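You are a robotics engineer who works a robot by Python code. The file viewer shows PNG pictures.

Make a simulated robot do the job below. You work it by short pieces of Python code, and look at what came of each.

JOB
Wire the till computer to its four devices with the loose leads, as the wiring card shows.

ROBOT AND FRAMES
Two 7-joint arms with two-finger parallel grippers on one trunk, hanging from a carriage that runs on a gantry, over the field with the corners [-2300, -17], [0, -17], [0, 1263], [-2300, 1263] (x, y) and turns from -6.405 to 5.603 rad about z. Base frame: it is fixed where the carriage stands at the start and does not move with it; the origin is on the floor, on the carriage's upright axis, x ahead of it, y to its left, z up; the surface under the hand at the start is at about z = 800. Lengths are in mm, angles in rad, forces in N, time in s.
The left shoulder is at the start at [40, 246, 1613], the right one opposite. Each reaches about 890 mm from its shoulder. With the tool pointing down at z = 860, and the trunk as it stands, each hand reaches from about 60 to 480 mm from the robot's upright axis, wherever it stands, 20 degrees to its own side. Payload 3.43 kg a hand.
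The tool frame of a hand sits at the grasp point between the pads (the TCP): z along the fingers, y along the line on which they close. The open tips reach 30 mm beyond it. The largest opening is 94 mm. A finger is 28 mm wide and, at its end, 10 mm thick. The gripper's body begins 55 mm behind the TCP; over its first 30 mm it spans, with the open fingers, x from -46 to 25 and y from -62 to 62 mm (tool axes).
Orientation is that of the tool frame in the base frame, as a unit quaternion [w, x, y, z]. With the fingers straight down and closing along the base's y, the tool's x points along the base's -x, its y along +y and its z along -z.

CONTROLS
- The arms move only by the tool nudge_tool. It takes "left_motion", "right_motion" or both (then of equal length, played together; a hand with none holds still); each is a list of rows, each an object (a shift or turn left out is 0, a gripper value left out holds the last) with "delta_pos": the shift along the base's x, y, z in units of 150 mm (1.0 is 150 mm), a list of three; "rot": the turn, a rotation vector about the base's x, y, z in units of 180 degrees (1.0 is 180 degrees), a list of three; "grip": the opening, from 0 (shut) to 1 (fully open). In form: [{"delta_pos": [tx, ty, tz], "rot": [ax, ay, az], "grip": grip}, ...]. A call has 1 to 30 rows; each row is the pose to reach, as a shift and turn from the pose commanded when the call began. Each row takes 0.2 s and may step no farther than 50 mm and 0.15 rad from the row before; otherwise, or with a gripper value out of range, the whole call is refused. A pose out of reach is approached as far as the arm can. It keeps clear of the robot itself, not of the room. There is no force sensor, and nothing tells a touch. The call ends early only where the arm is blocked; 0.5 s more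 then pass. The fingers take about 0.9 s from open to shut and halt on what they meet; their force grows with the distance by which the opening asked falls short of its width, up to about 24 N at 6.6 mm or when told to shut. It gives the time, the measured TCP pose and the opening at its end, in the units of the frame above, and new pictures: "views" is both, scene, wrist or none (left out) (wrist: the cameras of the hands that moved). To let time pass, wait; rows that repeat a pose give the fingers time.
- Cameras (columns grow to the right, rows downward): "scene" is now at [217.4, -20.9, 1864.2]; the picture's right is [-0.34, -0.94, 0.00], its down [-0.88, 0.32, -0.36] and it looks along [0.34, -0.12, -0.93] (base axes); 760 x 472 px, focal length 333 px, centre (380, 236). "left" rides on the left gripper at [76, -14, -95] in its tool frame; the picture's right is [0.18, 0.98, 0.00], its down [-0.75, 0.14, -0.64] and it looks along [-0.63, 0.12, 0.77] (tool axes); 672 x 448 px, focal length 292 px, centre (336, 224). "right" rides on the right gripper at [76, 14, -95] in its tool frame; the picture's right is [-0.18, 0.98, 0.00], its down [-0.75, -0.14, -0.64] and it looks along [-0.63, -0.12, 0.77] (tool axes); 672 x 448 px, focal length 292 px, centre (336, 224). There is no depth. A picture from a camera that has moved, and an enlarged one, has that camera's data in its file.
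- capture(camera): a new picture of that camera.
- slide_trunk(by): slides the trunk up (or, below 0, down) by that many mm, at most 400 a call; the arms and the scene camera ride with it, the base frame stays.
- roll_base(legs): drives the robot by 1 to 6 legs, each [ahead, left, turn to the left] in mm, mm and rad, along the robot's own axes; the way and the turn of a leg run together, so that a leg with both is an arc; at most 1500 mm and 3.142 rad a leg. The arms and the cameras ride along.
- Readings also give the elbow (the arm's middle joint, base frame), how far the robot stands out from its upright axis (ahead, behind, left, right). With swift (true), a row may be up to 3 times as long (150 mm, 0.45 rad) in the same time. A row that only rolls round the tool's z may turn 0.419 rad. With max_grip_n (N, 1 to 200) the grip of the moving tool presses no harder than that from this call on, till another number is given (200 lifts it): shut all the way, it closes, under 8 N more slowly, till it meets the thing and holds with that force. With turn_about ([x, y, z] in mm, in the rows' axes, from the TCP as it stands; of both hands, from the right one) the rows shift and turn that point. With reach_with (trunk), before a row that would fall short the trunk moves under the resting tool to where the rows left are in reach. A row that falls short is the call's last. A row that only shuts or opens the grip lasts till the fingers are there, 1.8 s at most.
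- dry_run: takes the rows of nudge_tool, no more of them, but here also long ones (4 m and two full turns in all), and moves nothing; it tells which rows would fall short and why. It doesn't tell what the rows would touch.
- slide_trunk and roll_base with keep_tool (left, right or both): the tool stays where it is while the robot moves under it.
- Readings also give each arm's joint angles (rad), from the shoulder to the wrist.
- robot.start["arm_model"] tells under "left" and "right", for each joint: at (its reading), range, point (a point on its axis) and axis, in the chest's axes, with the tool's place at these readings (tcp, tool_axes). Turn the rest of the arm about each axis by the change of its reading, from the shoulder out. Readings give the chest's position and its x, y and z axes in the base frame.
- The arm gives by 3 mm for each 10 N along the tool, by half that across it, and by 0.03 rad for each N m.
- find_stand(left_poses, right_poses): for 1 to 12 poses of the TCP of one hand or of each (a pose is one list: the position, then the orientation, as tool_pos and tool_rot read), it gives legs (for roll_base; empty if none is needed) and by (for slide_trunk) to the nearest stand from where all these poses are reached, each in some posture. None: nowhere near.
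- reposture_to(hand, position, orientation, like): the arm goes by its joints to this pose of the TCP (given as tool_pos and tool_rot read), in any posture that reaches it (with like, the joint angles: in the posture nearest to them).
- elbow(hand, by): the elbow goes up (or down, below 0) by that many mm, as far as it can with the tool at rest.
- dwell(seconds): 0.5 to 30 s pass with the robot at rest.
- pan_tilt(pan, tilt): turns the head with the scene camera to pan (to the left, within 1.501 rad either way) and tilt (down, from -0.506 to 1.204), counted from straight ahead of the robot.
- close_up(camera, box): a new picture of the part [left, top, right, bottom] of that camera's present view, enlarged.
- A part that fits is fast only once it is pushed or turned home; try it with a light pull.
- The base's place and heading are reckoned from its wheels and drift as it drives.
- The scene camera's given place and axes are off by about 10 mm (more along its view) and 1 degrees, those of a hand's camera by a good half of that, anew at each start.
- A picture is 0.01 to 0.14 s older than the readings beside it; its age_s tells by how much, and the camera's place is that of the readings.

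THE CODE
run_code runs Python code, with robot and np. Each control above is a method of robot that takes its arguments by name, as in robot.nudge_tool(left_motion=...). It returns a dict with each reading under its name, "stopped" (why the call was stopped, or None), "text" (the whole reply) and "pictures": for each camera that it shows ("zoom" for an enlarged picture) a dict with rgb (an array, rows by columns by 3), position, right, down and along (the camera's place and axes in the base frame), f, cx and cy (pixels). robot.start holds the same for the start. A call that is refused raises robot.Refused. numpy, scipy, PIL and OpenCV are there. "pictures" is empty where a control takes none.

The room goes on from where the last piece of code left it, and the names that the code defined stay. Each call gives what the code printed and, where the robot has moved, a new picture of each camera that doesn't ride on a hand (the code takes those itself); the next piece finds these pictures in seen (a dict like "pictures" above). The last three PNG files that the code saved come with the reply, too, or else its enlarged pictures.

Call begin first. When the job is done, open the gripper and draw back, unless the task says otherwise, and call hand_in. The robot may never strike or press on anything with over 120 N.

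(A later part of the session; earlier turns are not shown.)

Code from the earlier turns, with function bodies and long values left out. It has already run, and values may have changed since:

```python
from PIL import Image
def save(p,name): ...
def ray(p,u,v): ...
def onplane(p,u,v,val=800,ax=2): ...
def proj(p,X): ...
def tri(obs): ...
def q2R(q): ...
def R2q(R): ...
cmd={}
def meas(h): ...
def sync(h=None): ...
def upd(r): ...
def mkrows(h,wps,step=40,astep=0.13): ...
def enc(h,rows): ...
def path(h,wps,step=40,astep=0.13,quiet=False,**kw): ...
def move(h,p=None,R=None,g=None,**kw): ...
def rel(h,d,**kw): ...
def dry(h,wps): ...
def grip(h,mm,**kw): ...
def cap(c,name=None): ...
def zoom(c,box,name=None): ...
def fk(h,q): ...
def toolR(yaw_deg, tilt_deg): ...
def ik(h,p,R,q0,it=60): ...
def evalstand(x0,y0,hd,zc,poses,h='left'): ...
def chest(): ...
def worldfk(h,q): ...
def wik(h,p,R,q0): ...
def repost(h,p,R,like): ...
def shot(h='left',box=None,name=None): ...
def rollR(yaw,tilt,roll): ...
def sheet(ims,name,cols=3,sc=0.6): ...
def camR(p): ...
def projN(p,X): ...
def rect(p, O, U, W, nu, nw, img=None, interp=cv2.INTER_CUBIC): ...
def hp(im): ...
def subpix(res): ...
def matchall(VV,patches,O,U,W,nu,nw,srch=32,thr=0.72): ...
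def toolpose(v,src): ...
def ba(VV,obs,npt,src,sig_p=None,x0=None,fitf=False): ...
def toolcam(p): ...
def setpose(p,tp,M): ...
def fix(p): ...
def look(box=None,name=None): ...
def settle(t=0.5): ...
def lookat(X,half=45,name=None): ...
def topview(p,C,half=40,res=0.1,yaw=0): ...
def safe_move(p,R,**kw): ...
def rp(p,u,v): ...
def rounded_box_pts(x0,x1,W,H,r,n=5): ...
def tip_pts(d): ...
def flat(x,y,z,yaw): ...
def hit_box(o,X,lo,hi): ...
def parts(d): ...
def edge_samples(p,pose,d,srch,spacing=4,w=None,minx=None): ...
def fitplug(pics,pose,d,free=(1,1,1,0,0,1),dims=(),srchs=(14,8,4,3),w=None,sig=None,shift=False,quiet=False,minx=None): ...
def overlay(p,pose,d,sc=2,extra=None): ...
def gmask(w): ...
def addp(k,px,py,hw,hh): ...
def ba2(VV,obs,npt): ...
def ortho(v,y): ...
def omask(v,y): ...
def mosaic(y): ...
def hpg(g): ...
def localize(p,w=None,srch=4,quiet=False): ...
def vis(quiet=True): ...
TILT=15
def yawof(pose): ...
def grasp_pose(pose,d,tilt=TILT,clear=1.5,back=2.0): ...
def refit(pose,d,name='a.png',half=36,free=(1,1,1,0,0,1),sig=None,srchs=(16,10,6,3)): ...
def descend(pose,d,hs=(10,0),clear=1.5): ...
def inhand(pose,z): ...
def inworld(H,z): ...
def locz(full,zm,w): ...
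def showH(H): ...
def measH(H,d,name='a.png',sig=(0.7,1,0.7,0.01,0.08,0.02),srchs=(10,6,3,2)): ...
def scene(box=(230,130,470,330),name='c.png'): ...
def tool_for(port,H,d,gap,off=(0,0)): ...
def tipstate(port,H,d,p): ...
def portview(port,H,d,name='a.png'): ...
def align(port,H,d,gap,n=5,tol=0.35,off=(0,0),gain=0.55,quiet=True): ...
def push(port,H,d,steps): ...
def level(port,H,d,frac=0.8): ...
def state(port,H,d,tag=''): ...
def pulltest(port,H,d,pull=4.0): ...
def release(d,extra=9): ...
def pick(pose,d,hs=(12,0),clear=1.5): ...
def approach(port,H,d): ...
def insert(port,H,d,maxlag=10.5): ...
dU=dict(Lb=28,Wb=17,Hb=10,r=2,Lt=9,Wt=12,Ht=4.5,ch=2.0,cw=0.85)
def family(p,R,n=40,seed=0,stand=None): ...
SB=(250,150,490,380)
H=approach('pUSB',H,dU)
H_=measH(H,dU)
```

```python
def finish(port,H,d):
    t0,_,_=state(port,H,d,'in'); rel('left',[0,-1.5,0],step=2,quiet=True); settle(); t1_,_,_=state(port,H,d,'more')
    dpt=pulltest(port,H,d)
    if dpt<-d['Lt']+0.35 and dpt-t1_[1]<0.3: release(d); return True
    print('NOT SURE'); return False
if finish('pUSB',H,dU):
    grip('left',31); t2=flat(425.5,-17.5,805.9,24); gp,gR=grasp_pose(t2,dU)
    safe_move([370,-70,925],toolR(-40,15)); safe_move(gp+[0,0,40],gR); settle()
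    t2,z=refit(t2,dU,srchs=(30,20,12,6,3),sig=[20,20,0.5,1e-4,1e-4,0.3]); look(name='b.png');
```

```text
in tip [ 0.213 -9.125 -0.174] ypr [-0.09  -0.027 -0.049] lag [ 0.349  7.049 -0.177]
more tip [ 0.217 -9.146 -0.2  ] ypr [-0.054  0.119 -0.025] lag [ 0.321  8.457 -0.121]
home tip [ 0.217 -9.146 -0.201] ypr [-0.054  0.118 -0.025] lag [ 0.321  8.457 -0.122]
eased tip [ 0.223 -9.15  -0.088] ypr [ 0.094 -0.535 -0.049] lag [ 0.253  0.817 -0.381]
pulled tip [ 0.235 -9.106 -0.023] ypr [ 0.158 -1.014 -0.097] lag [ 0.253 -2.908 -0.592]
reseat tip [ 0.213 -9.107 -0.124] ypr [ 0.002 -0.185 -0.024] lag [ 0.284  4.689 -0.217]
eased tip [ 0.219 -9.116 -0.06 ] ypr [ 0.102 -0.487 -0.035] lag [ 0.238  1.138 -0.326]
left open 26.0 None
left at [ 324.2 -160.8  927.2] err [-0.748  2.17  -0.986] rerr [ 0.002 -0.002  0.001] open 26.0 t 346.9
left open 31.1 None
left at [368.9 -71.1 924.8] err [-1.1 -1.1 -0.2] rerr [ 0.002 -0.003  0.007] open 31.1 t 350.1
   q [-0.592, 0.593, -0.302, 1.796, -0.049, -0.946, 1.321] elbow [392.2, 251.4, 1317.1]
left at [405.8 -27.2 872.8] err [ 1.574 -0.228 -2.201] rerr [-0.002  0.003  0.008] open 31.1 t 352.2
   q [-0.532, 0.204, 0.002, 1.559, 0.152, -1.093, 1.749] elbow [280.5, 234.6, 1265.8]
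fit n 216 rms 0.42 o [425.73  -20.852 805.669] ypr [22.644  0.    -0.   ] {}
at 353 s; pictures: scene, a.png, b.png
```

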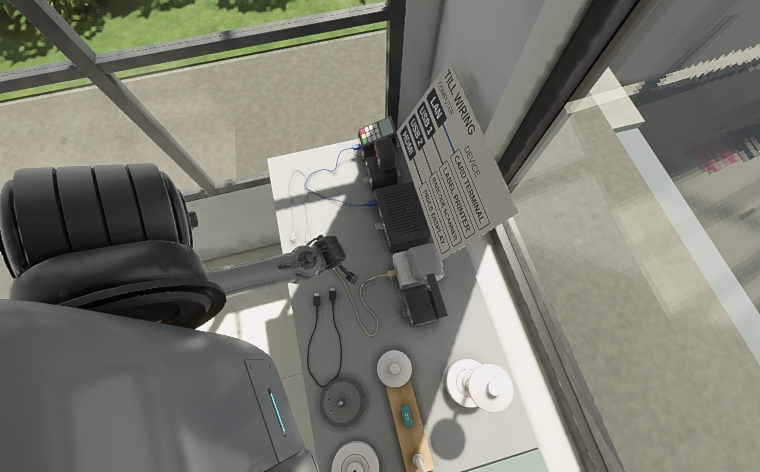

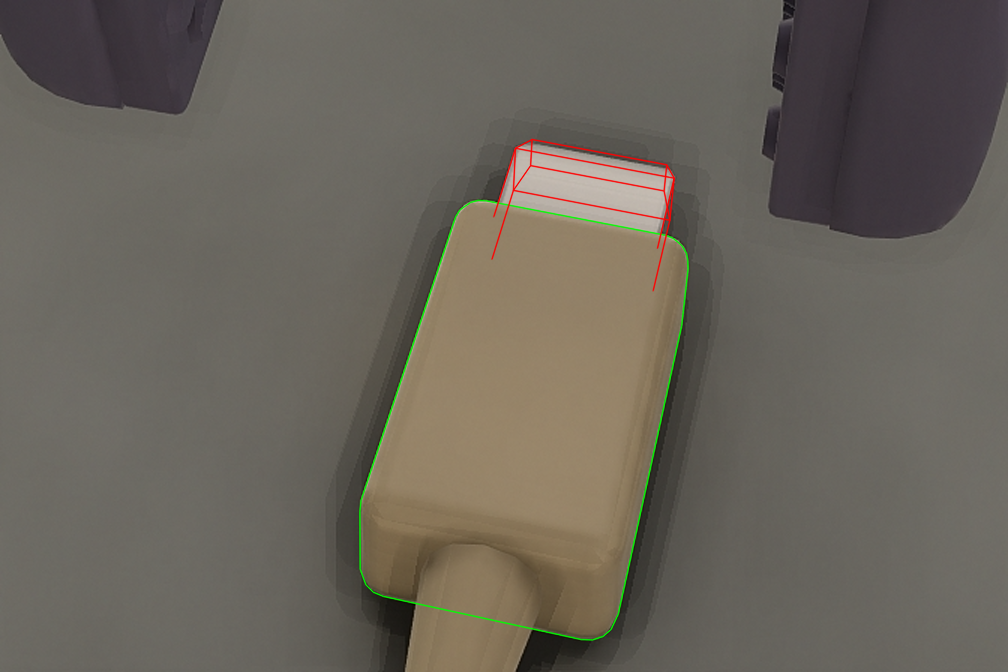

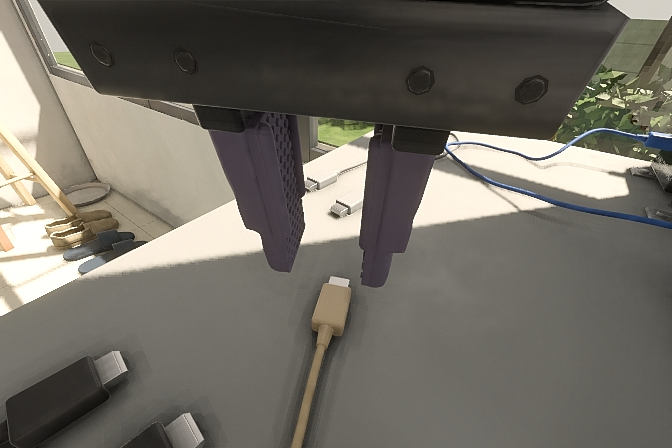

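```python
H=pick(t2,dU,clear=1.0)
if H is not None:
    safe_move([490,-60,905],toolR(-35,TILT),step=25,astep=0.1)
    safe_move([522,-110,900],toolR(-90,TILT),step=25,astep=0.1)
    H=approach('U1',H,dU); scene(SB)
```

```text
fit n 197 rms 0.31 o [425.584 -20.947 805.89 ] ypr [22.66  0.   -0.  ] {} 
left at [404.8 -29.8 846.8] err [ 0.794 -0.343 -0.734] rerr [0.004 0.001 0.007] open 31.1 t 353.7
fit n 180 rms 0.48 o [424.233 -21.224 805.879] ypr [22.786  0.     0.   ] {} 
left at [402.6 -30.5 834.4] err [-0.457 -0.327 -0.509] rerr [-0.001  0.002  0.004] open 31.1 t 354.9
fit n 166 rms 0.49 o [424.524 -20.471 805.88 ] ypr [22.829  0.     0.   ] {} 
tool - wanted [-0.56  -0.353 -0.116] [0.001 0.002 0.003]
fit n 163 rms 0.41 o [424.729 -20.365 805.718] ypr [22.748  0.     0.   ] {} 
in hand [-15.991   0.011  33.917] ypr vs nominal [-0.244 -0.106 -0.091]
left open 16.0 None
opening 16.0
fit n 96 rms 0.38 o [424.67  -20.534 805.718] ypr [23.24   0.961  0.251] {} 
in hand [-15.972  -0.036  33.894] ypr vs nominal [0.247 0.849 0.165]
left at [403.6 -30.5 895.6] err [ 0.543 -0.327  0.691] rerr [0.001 0.002 0.005] open 16.0 t 358.7
fit n 105 rms 0.49 o [424.902 -20.487 866.39 ] ypr [23.155  1.186  0.461] {} 
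in hand [-16.023  -0.086  33.987] ypr vs nominal [0.185 1.077 0.29 ]
left at [489.5 -58.4 904.4] err [-0.5  1.6 -0.6] rerr [0.005 0.002 0.001] open 16.0 t 361.9
   q [-0.564, 0.552, 0.028, 1.576, -0.356, -0.787, 1.346] elbow [391.3, 244.9, 1308.1]
left at [ 522.4 -108.1  898.5] err [ 0.4  1.9 -1.5] rerr [-0.002 -0.002  0.003] open 16.0 t 364.3
   q [-0.339, 0.813, -0.215, 1.344, -0.567, -0.372, 0.75] elbow [465.3, 182.0, 1333.8]
left at [ 522.5 -138.7  889. ] err [-0.087  1.692 -0.167] rerr [ 0.001 -0.004  0.003] open 16.0 t 365.1
   q [-0.227, 0.768, -0.253, 1.251, -0.579, -0.372, 0.71] elbow [460.1, 157.8, 1320.6]
left at [ 522.5 -164.3  868.8] err [-0.087  1.092 -0.367] rerr [ 0.001 -0.004  0.003] open 16.0 t 366.0
   q [-0.101, 0.703, -0.307, 1.103, -0.571, -0.361, 0.646] elbow [448.1, 124.9, 1303.8]
fit n 99 rms 0.40 o [ 521.684 -188.982  839.738] ypr [-89.552  -1.018   0.406] {} 
in hand [-16.226   0.061  33.857] ypr vs nominal [ 0.494 -0.032  0.463]
 tip x,gap,z [-0.365 20.706 -0.112] ypr [ 0.416 -1.02   0.443] loc
 tip x,gap,z [ 0.692 11.557 -0.017] ypr [ 0.144  0.025 -0.125] loc
 tip x,gap,z [ 0.692 11.556 -0.017] ypr [ 0.144  0.025 -0.125] loc
 tip x,gap,z [0.497 4.651 0.47 ] ypr [ 0.144  0.045 -0.129] loc
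 tip x,gap,z [-0.099  3.714  0.215] ypr [ 0.15   0.04  -0.118] loc
at 370 s; pictures: scene, a.png, b.png, c.png
```

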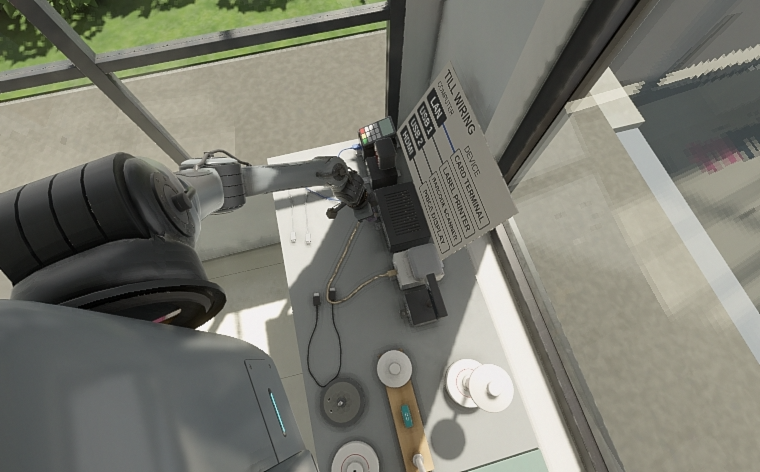

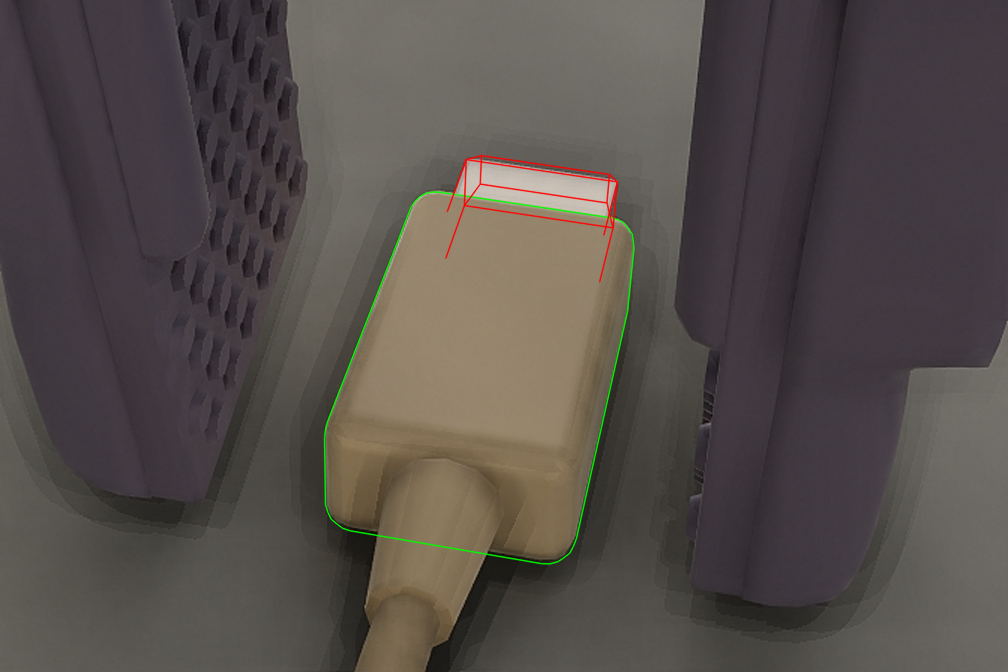

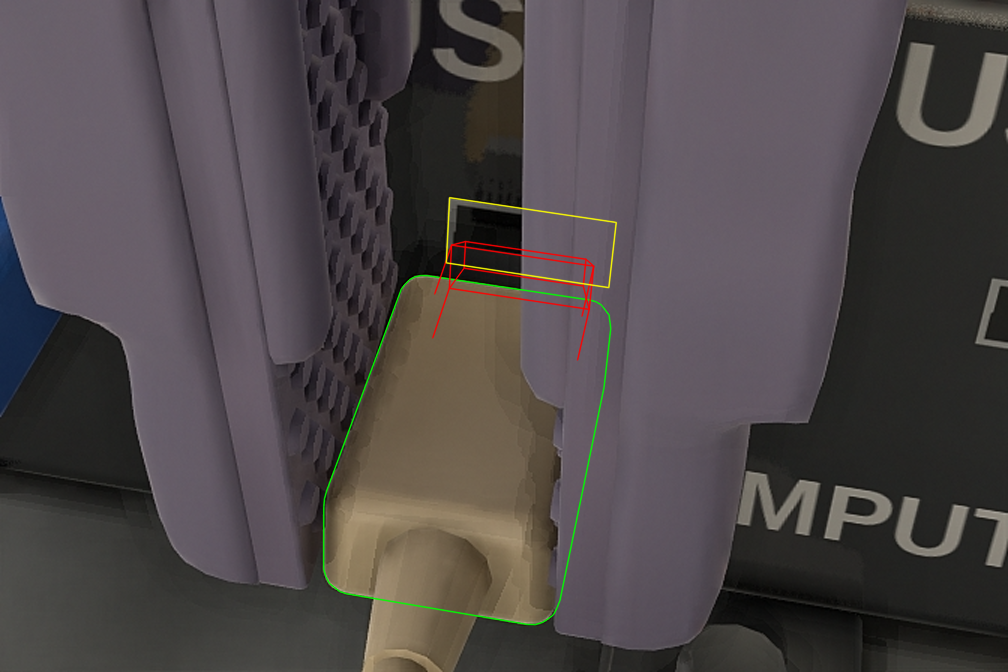

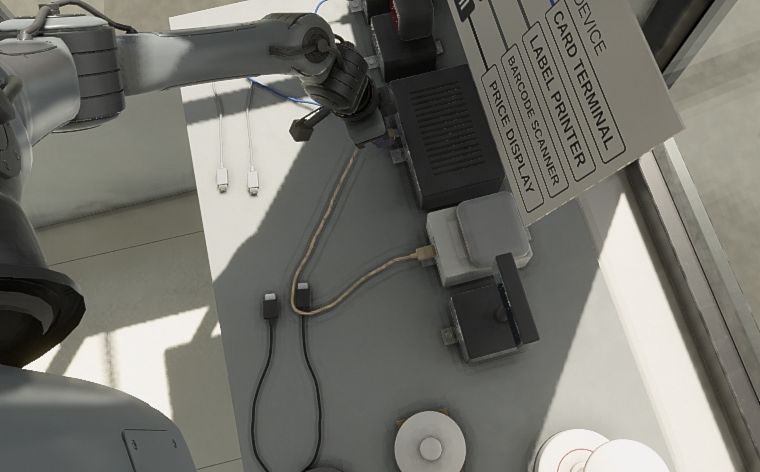

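```python
Rk=cmd['left'][1]
rel('left',[0,30,0],step=15,quiet=True)
safe_move([560,-110,890],Rk,step=20); safe_move([670,-110,890],Rk,step=20); settle(); scene(SB,'a.png')
safe_move([600,-110,890],Rk,step=20); safe_move([522,-120,890],Rk,step=20); settle(); scene(SB,'b.png');
```

```text
left at [ 559.6 -108.9  891.4] err [-0.4  1.1  1.4] rerr [ 0.001 -0.004  0.005] open 16.0 t 372.4
   q [-0.251, 0.82, -0.218, 1.187, -0.625, -0.281, 0.693] elbow [473.5, 160.7, 1332.6]
left at [ 670.1 -108.5  890.9] err [0.1 1.5 0.9] rerr [ 0.002 -0.002  0.005] open 16.0 t 374.1
   q [0.131, 0.824, -0.346, 0.583, -0.754, -0.03, 0.435] elbow [490.2, 72.8, 1337.6]
left at [ 597.3 -108.1  890.3] err [-2.7  1.9  0.3] rerr [ 0.    -0.003  0.006] open 16.0 t 375.8
   q [-0.161, 0.827, -0.23, 1.028, -0.667, -0.202, 0.625] elbow [480.1, 138.8, 1330.1]
left at [ 523.5 -119.5  889.8] err [ 1.5  0.5 -0.2] rerr [ 0.001 -0.004  0.005] open 16.0 t 377.0
   q [-0.279, 0.782, -0.225, 1.278, -0.593, -0.363, 0.714] elbow [462.7, 170.7, 1325.2]
at 377 s; pictures: scene, a.png, b.png
```

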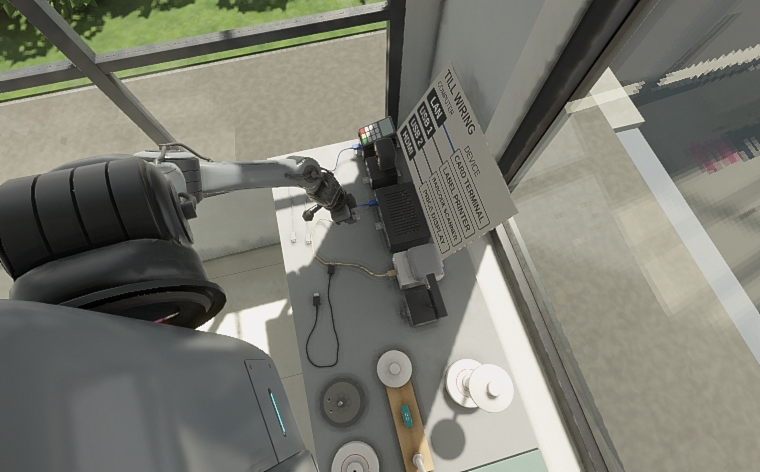

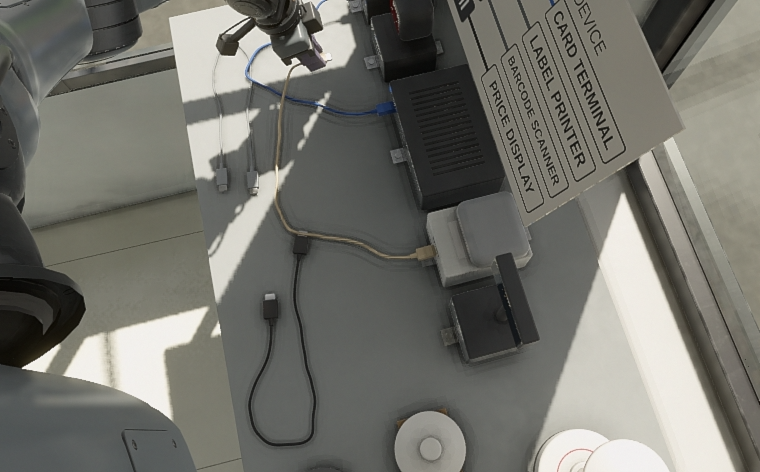

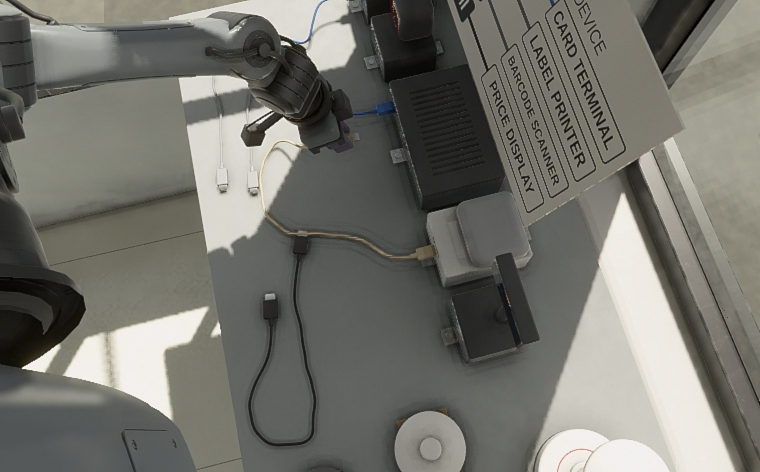

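```python
H=approach('U1',H,dU)
t,a,lag=state('U1',H,dU)
if abs(t[0])<0.8 and abs(t[2])<0.8:
    ok=insert('U1',H,dU); H_=measH(H,dU); print(tipstate('U1',H_,dU,vis()))
scene(SB);
```

```text
left at [ 522.9 -139.8  889.6] err [0.24  0.981 0.137] rerr [0.    0.003 0.003] open 16.0 t 378.1
   q [-0.211, 0.763, -0.243, 1.239, -0.618, -0.384, 0.709] elbow [461.0, 152.2, 1317.6]
left at [ 522.3 -164.3  869.3] err [-0.36   1.481 -0.163] rerr [-0.001  0.001  0.003] open 16.0 t 379.1
   q [-0.089, 0.702, -0.295, 1.094, -0.606, -0.375, 0.644] elbow [451.4, 119.3, 1302.5]
fit n 100 rms 0.38 o [ 522.111 -188.582  841.579] ypr [-89.99    0.089   0.029] {} 
in hand [-16.212   0.006  33.941] ypr vs nominal [0.338 0.064 0.568]
 tip x,gap,z [-0.245 21.356  0.57 ] ypr [-0.027  0.13  -0.006] loc
 tip x,gap,z [ 0.148 12.825 -0.921] ypr [-0.033  0.12  -0.013] loc
 tip x,gap,z [ 0.148 12.826 -0.92 ] ypr [-0.033  0.12  -0.013] loc
 tip x,gap,z [ 0.698  3.087 -0.465] ypr [-0.031  0.12  -0.01 ] loc
 tip x,gap,z [-0.298  3.43  -0.564] ypr [-0.028  0.128 -0.009] loc
 tip x,gap,z [-0.312  3.491  0.376] ypr [-0.036  0.128 -0.018] loc
 tip [-0.313  3.491  0.376] ypr [-0.035  0.128 -0.018] lag [-0.075  1.149 -0.264]
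start tip [-0.313  3.491  0.376] ypr [-0.036  0.129 -0.018] lag [-0.075  1.148 -0.264]
push 4.0 tip [-0.204 -0.39   0.091] ypr [-0.009  0.204  0.014] lag [-0.154  1.23  -0.317]
push 2.5 tip [-0.086 -1.256  0.062] ypr [-0.075  0.266 -0.042] lag [ 0.031  2.831 -0.31 ]
push 2.5 tip [ 0.095 -2.375  0.079] ypr [-0.067  0.483 -0.014] lag [ 0.192  4.104 -0.168]
push 2.5 tip [ 0.158 -3.173  0.066] ypr [-0.077  0.574  0.   ] lag [ 0.254  5.76  -0.127]
push 2.5 tip [ 0.203 -4.102  0.044] ypr [-0.078  0.829  0.035] lag [ 0.282  7.202 -0.001]
level (array([ 0.203, -4.173,  0.057]), array([-0.13 ,  0.388,  0.31 ])) lag [0.188 7.021 0.038]
push 2.5 tip [ 0.222 -4.914  0.026] ypr [-0.224  0.618  0.244] lag [0.294 8.662 0.14 ]
push 2.5 tip [ 0.195 -8.779  0.023] ypr [-0.2    0.481  0.211] lag [0.269 7.367 0.058]
HOME
fit n 90 rms 0.34 o [ 522.075 -219.049  841.063] ypr [-90.238   0.508   0.302] {} 
in hand [-16.225  -0.02   33.965] ypr vs nominal [0.24  0.046 0.642]
(array([ 0.153, -8.798,  0.006]), array([-0.298,  0.462,  0.284]))
at 393 s; pictures: scene, b.png, a.png, c.png
```

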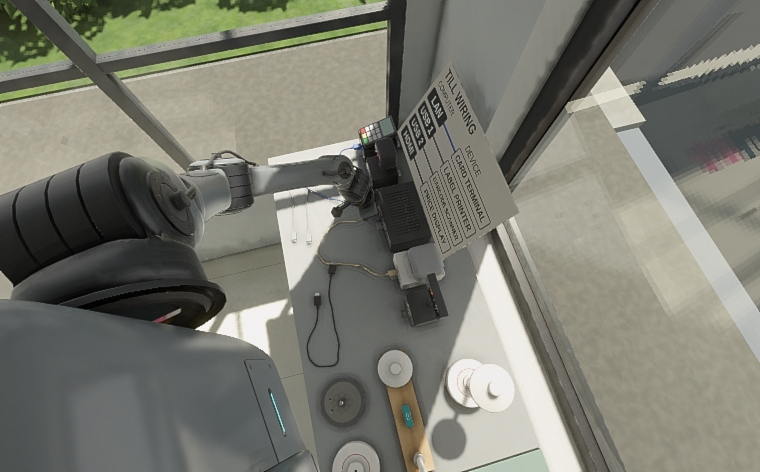

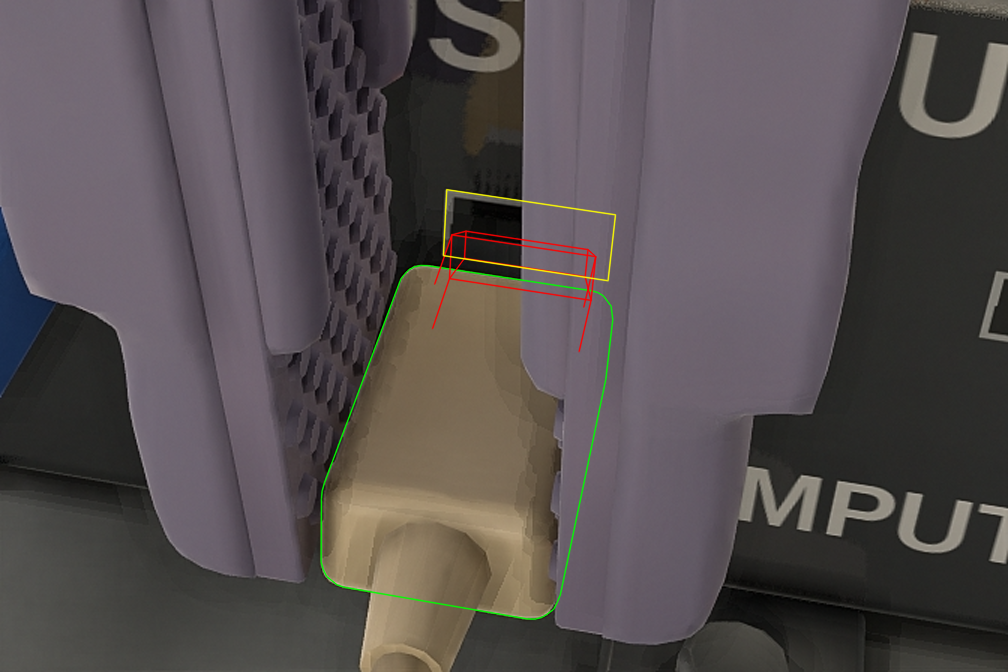

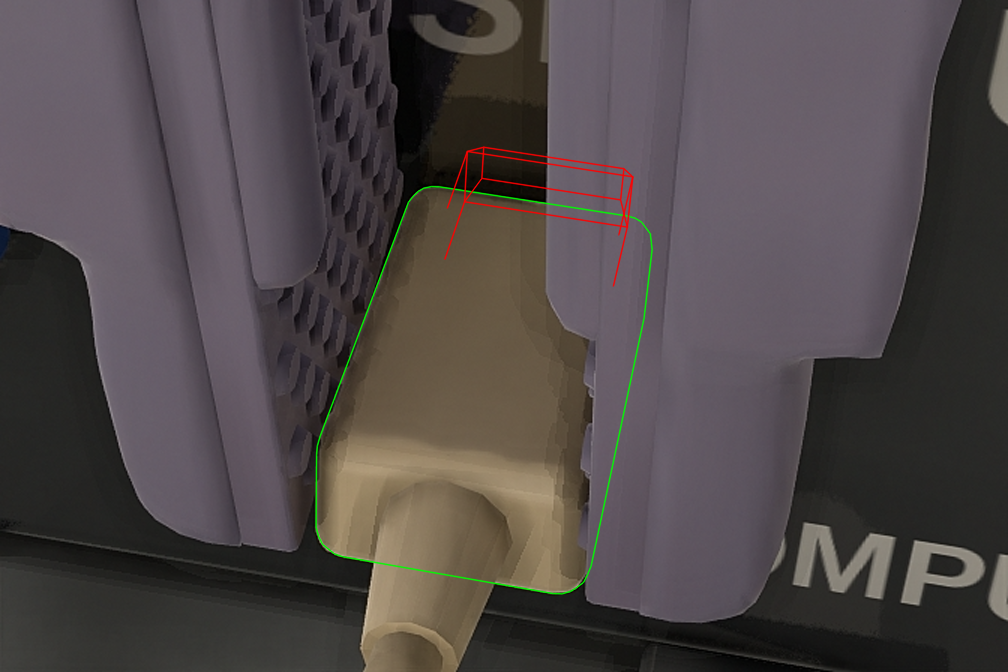

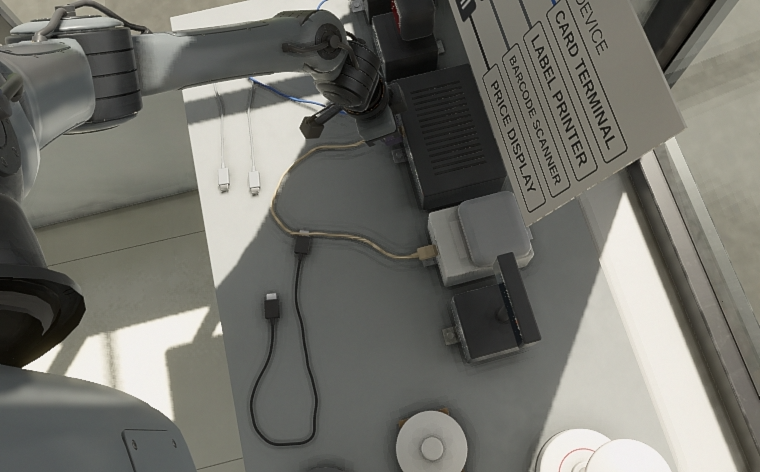

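```python
if finish('U1',H,dU):
    grip('left',94)
    safe_move([440,-70,920],toolR(-90,15)); safe_move([370,-30,895],toolR(-90,17)); settle()
    K1=localize(look(name='a.png')); K1z=setpose(lookat([392,-22,806],50,'b.png'),*K1['T'])
    safe_move([315,10,895],toolR(-90,17)); settle(); K2=localize(look()); K2z=setpose(lookat([312,32,806],50),*K2['T'])
    Image.fromarray(np.hstack([topview(K1z,[390,-20,810],50,0.2),topview(K2z,[310,30,810],50,0.2)])).save('c.png')
```

```text
in tip [ 0.195 -8.78   0.022] ypr [-0.2    0.481  0.211] lag [0.269 7.366 0.056]
more tip [ 0.203 -8.787 -0.013] ypr [-0.22   0.469  0.159] lag [0.315 8.865 0.015]
home tip [ 0.203 -8.788 -0.014] ypr [-0.22   0.47   0.159] lag [0.315 8.864 0.014]
eased tip [ 0.208 -8.781  0.133] ypr [ 0.029 -0.359  0.203] lag [ 0.153  0.922 -0.323]
pulled tip [ 0.207 -8.737  0.205] ypr [ 0.075 -0.878  0.217] lag [ 0.118 -2.778 -0.557]
reseat tip [ 0.194 -8.751  0.071] ypr [-0.091 -0.057  0.136] lag [ 0.243  4.802 -0.209]
eased tip [ 0.197 -8.757  0.128] ypr [ 0.004 -0.375  0.195] lag [ 0.161  1.153 -0.337]
left open 25.8 None
left at [ 523.3 -160.8  930. ] err [0.407 0.912 1.172] rerr [ 0.002 -0.002  0.002] open 25.8 t 402.6
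left open 94.0 None
left at [441.2 -70.3 918.6] err [ 1.2 -0.3 -1.4] rerr [ 0.001 -0.005  0.004] open 94.0 t 405.7
   q [-0.572, 0.815, -0.208, 1.651, -0.428, -0.513, 0.81] elbow [458.3, 234.0, 1354.0]
left at [369.2 -26.2 895.3] err [-0.8  3.8  0.3] rerr [-0.003 -0.004  0.003] open 94.0 t 406.7
   q [-0.674, 0.714, -0.319, 1.691, -0.155, -0.52, 0.649] elbow [421.2, 266.4, 1343.8]
loc n 11 med px 0.01 shift [-0.246 -0.821 -0.171] [0.674 1.103 0.28 ] sd [0.323 0.169 0.408]
left at [315.2  12.1 895.2] err [0.2 2.1 0.2] rerr [ 0.    -0.004  0.002] open 94.0 t 408.0
   q [-0.764, 0.656, -0.401, 1.745, 0.026, -0.536, 0.536] elbow [399.3, 289.4, 1350.0]
loc n 4 med px 0.00 shift [ 0.343 -0.278 -0.044] [-0.026 -0.275 -0.009] sd [0.684 0.469 0.679]
at 409 s; pictures: scene, a.png, b.png, c.png
```

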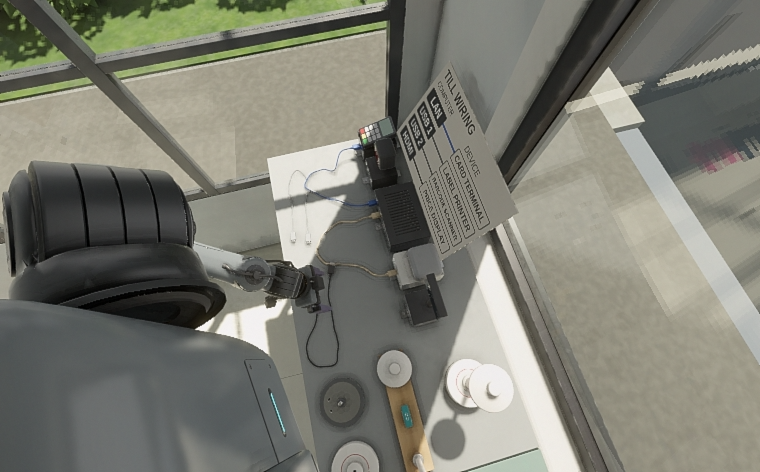

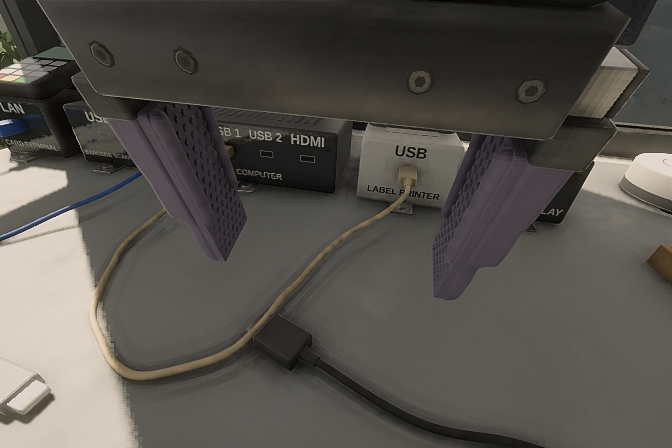

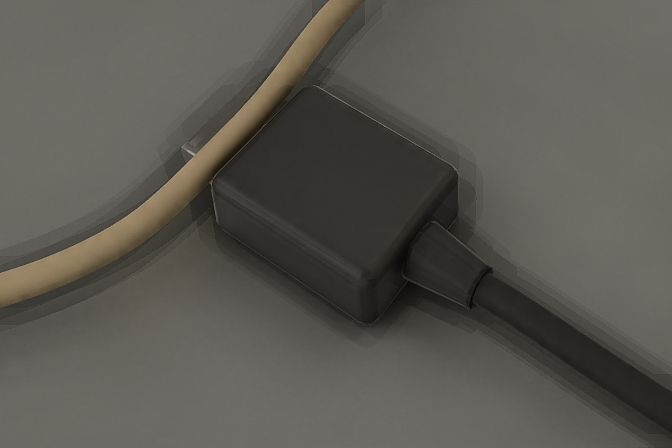

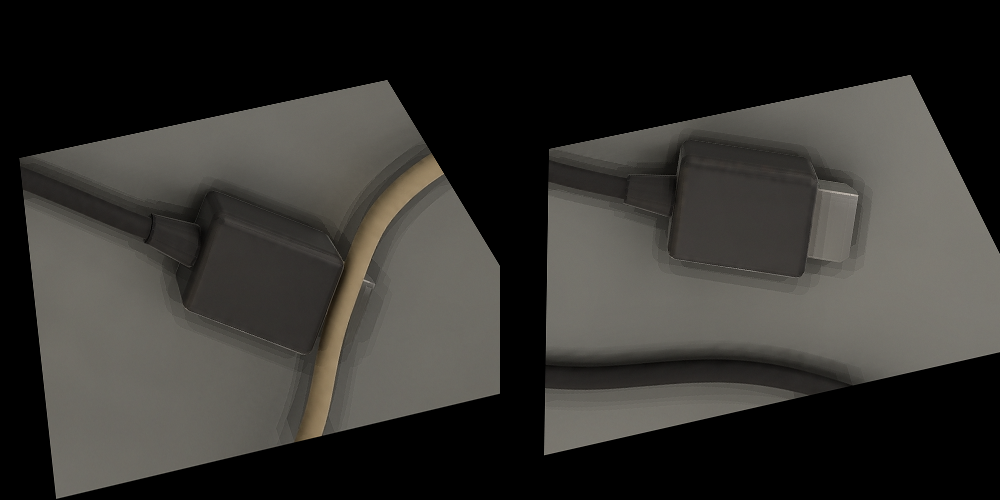

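```python
dH=dict(Lb=28,Wb=21,Hb=11,r=2,Lt=9,Wt=14,Ht=4.5,ch=2.0,cw=0.85)
k2,dK=fitplug([K2z],flat(322.2,34.5,806.4,-7),dH,dims=('Lb','Wb','Hb','Lt','Wt','Ht'),sig=[20,20,0.1,1e-4,1e-4,0.3],srchs=(10,6,4,3))
Image.fromarray(overlay(K2z,k2,dK,1.5)).save('a.png')
k1,_=fitplug([K1z],flat(405.4,-32,806.4,-22),dH,sig=[20,20,0.1,1e-4,1e-4,0.3],srchs=(16,10,6,3),minx=-1)
Image.fromarray(overlay(K1z,k1,dH,1.5)).save('b.png')
grip('left',35); gp,gR=grasp_pose(k2,dH)
safe_move(gp+[0,0,30],gR); settle(); K3z=lookat(k2[0]-k2[1][:,0]*10,36)
k2,dK=fitplug([K2z,K3z],k2,dK,dims=('Lb','Wb','Hb','Lt','Wt','Ht'),sig=[20,20,0.1,1e-4,1e-4,0.3],srchs=(10,6,4,3),shift=True)
Image.fromarray(overlay(K3z,k2,dK,1.5)).save('c.png')
```

```text
fit n 231 rms 0.25 o [322.315  34.807 806.4  ] ypr [-8.719 -0.    -0.   ] {'Lb': np.float64(28.03), 'Wb': np.float64(21.3), 'Hb': np.float64(9.77), 'Lt': np.float64(9.02), 'Wt': np.float64(14.44), 'Ht': np.float64(3.64)} 
fit n 107 rms 0.44 o [405.624 -31.218 806.366] ypr [-20.873  -0.      0.   ] {} 
left open 34.9 None
left at [300.4  38.2 864.9] err [ 1.103 -0.137 -0.101] rerr [-0.     0.002  0.001] open 34.9 t 412.2
   q [-0.761, 0.103, -0.173, 1.627, 0.426, -0.771, 1.091] elbow [227.2, 295.8, 1301.0]
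fit n 449 rms 0.41 o [322.513  34.753 806.4  ] ypr [-8.783  0.     0.   ] {'Lb': np.float64(27.74), 'Wb': np.float64(20.57), 'Hb': np.float64(11.36), 'Lt': np.float64(9.22), 'Wt': np.float64(14.39), 'Ht': np.float64(3.73)} [-2.638 -1.568 -3.343  0.733]
at 413 s; pictures: scene, a.png, b.png, c.png
```

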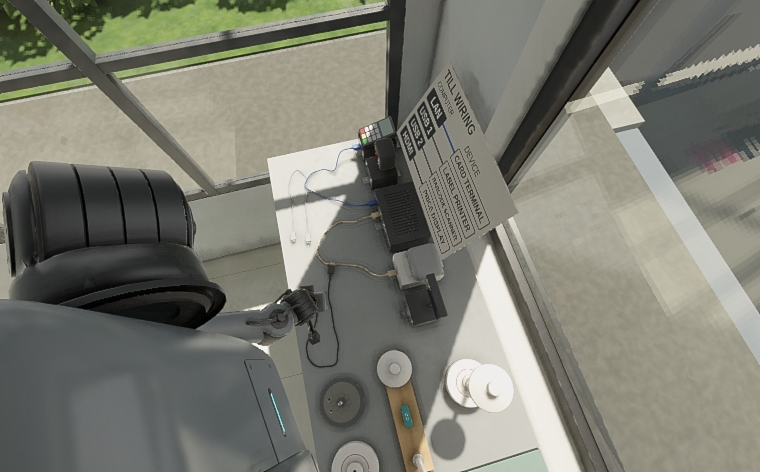

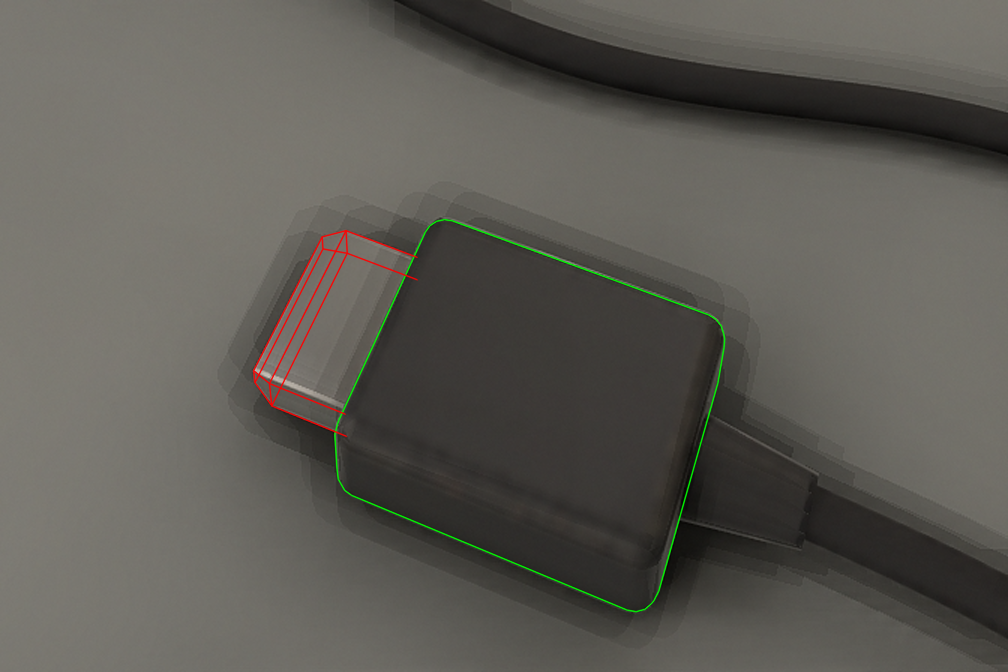

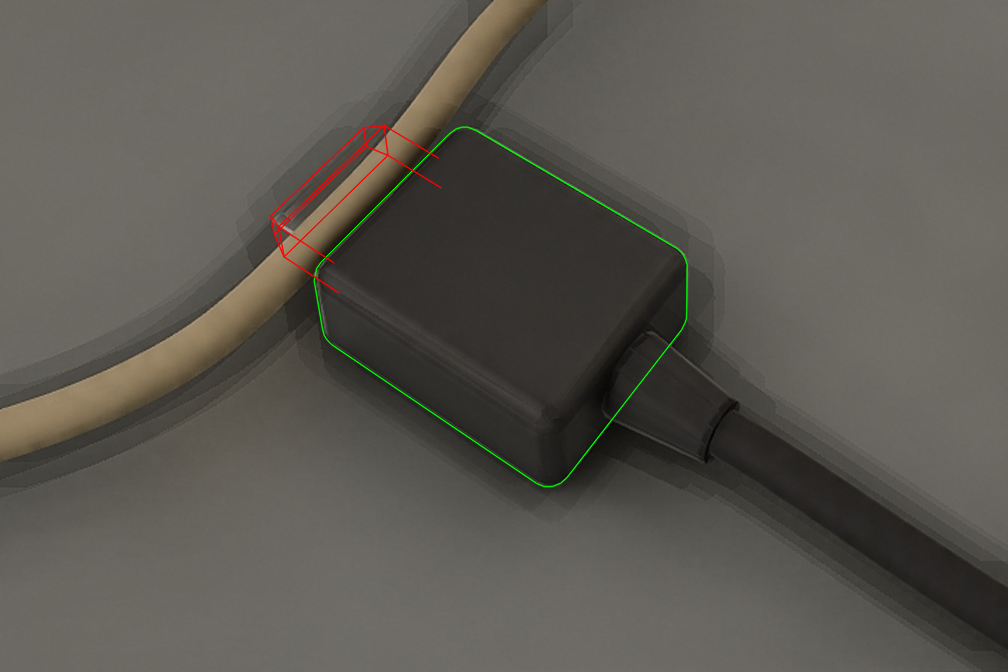

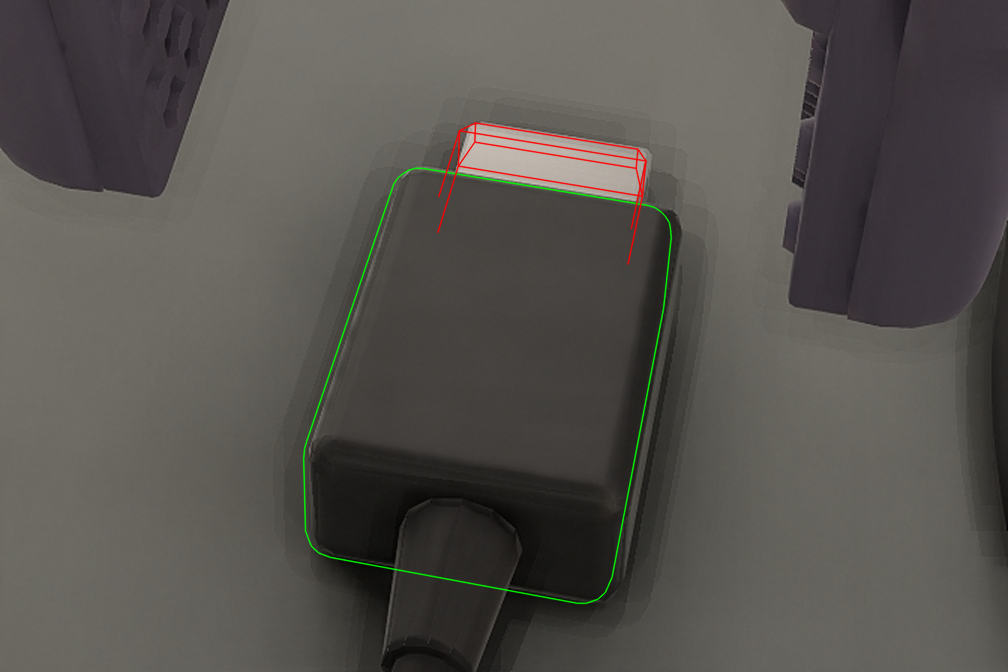

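```python
gp,gR=grasp_pose(k1,dH)
safe_move(cmd['left'][0]+[0,0,15],cmd['left'][1],quiet=True); safe_move(gp+[0,0,40],gR); settle()
k1,z=refit(k1,dH,srchs=(10,6,3),sig=[20,20,0.1,1e-4,1e-4,0.3],name='b.png')
gp,gR=grasp_pose(k1,dH); move('left',gp+[0,0,12],gR,step=12); settle()
k1,z=refit(k1,dH,srchs=(10,6,3),sig=[20,20,0.1,1e-4,1e-4,0.3]); look(name='c.png');
```

```text
q [-0.791, 0.11, -0.178, 1.691, 0.447, -0.801, 1.068] elbow [226.8, 301.7, 1308.3]
left at [386.  -23.7 873. ] err [ 2.135 -0.78  -2.001] rerr [ 0.003  0.    -0.   ] open 34.9 t 414.4
   q [-0.642, 0.211, -0.021, 1.616, 0.127, -0.85, 1.047] elbow [273.6, 267.3, 1283.0]
fit n 199 rms 0.50 o [406.253 -30.865 806.271] ypr [-20.905  -0.      0.   ] {} 
left at [384.9 -22.6 846.5] err [ 0.402 -0.044 -0.501] rerr [ 0.001  0.    -0.   ] open 34.9 t 415.9
fit n 214 rms 0.54 o [406.805 -30.888 806.32 ] ypr [-20.665   0.      0.   ] {}
at 416 s; pictures: scene, b.png, a.png, c.png
```

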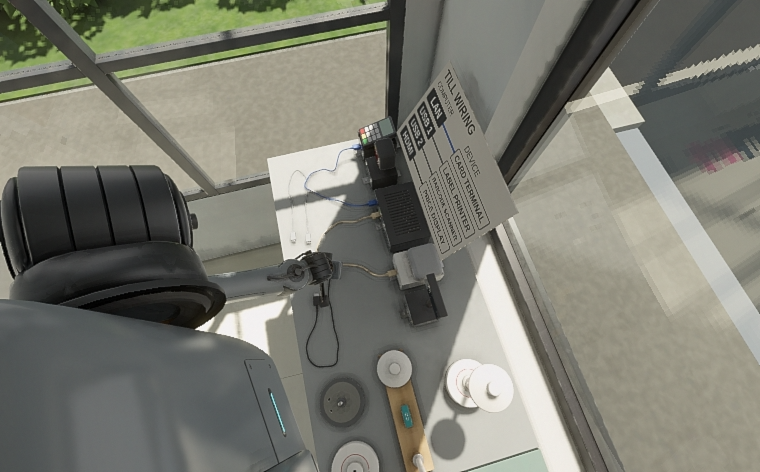

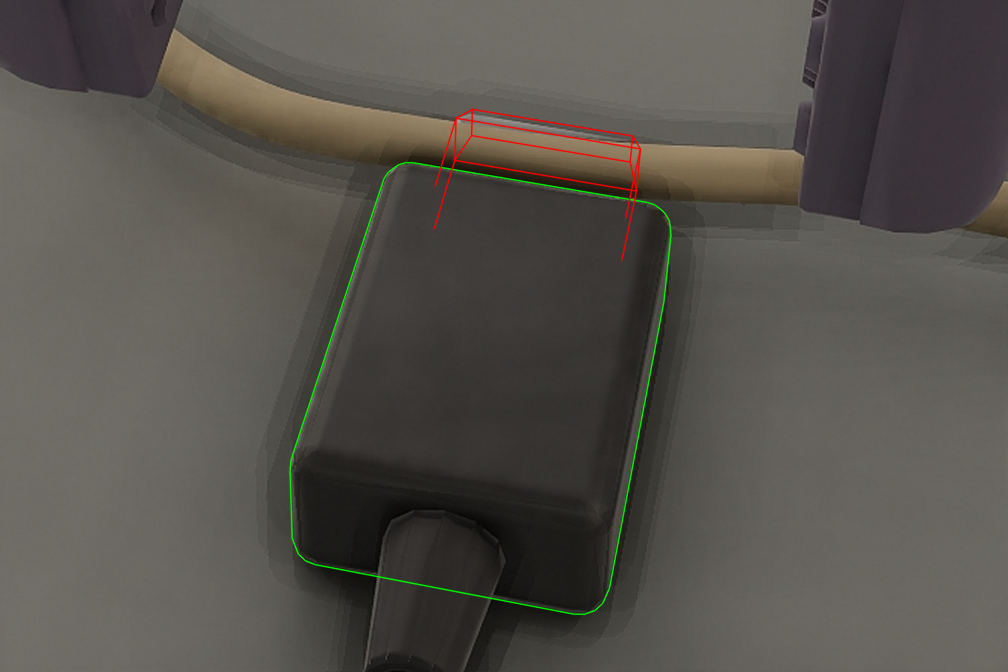

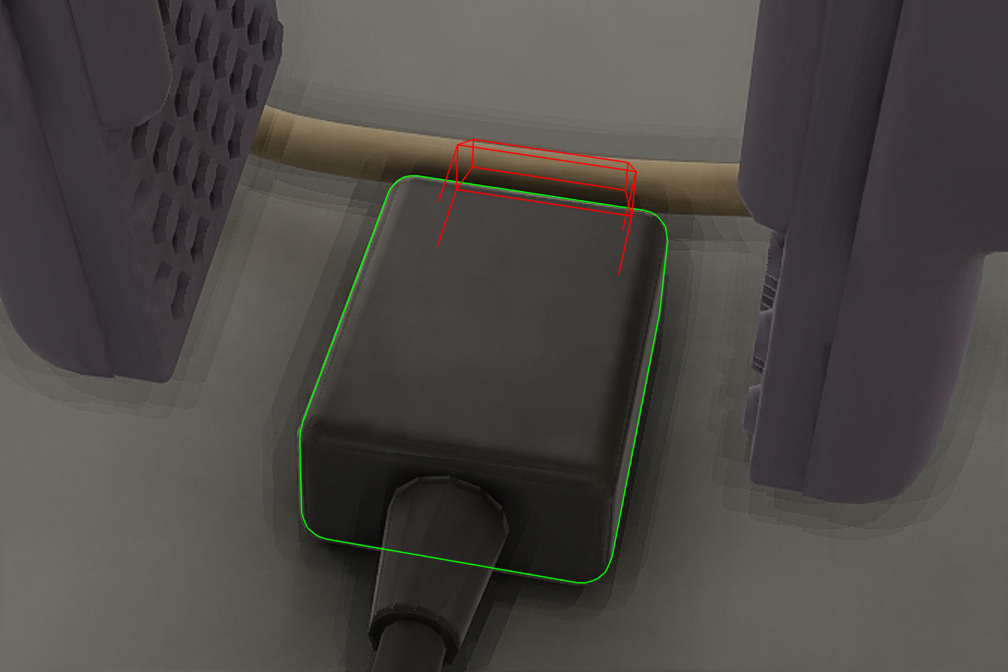

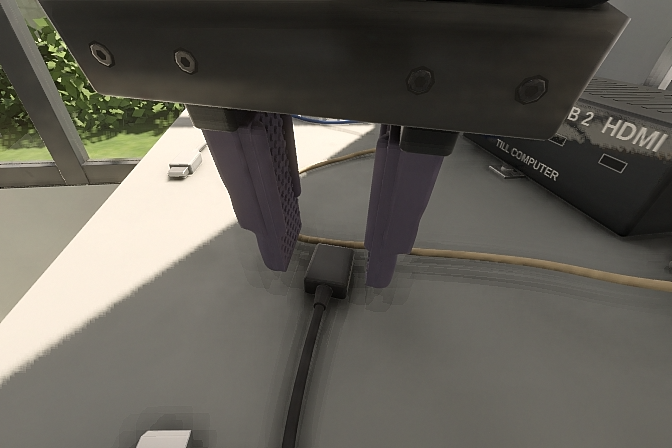

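```python
k1,z=descend(k1,dH,(0,),1.0)
zl=locz(look(),z,35)
psf,_=fitplug([zl],k1,dH,w=35,sig=[20,20,0.1,1e-4,1e-4,0.3],srchs=(5,3,2)); H=inhand(psf,zl); showH(H); Hpre=H
grip('left',0); settle(0.8)
ax=k1[1][:,0]
rel('left',[0,0,1.5],quiet=True); rel('left',-ax*25,step=6,quiet=True); settle(); look(name='c.png')
rel('left',-ax*10+[0,0,25],step=10,quiet=True); rel('left',[0,0,30],step=15); settle()
H=measH((H[0]*[1,0,1],H[1]),dH,'b.png',sig=(0.4,0.3,0.4,0.01,0.08,0.01))
```

```text
fit n 218 rms 0.54 o [406.698 -30.871 806.408] ypr [-20.669   0.     -0.   ] {} 
left at [384. -22. 834.] err [-1.38   0.661 -0.651] rerr [ 0.003 -0.002 -0.002] open 34.9 t 417.3
fit n 202 rms 0.51 o [406.162 -30.672 806.402] ypr [-20.88   0.    -0.  ] {} 
tool - wanted [-0.688  0.123 -0.557] [ 0.003 -0.002  0.009]
localize: too few 2
fit n 195 rms 0.36 o [406.106 -30.667 806.432] ypr [-20.944   0.     -0.   ] {} 
in hand [-15.954  -0.2    32.78 ] ypr vs nominal [-0.593  0.049 -0.196]
left open 19.9 None
left at [353.5 -10.  889.6] err [ 0.822  0.187 -1.551] rerr [ 0.001 -0.003  0.006] open 19.9 t 423.4
fit n 134 rms 0.38 o [374.315 -17.901 862.107] ypr [-20.559   0.62   -0.319] {} 
in hand [-15.961  -0.098  32.912] ypr vs nominal [-0.207  0.675 -0.48 ]
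at 424 s; pictures: scene, a.png, c.png, b.png
```

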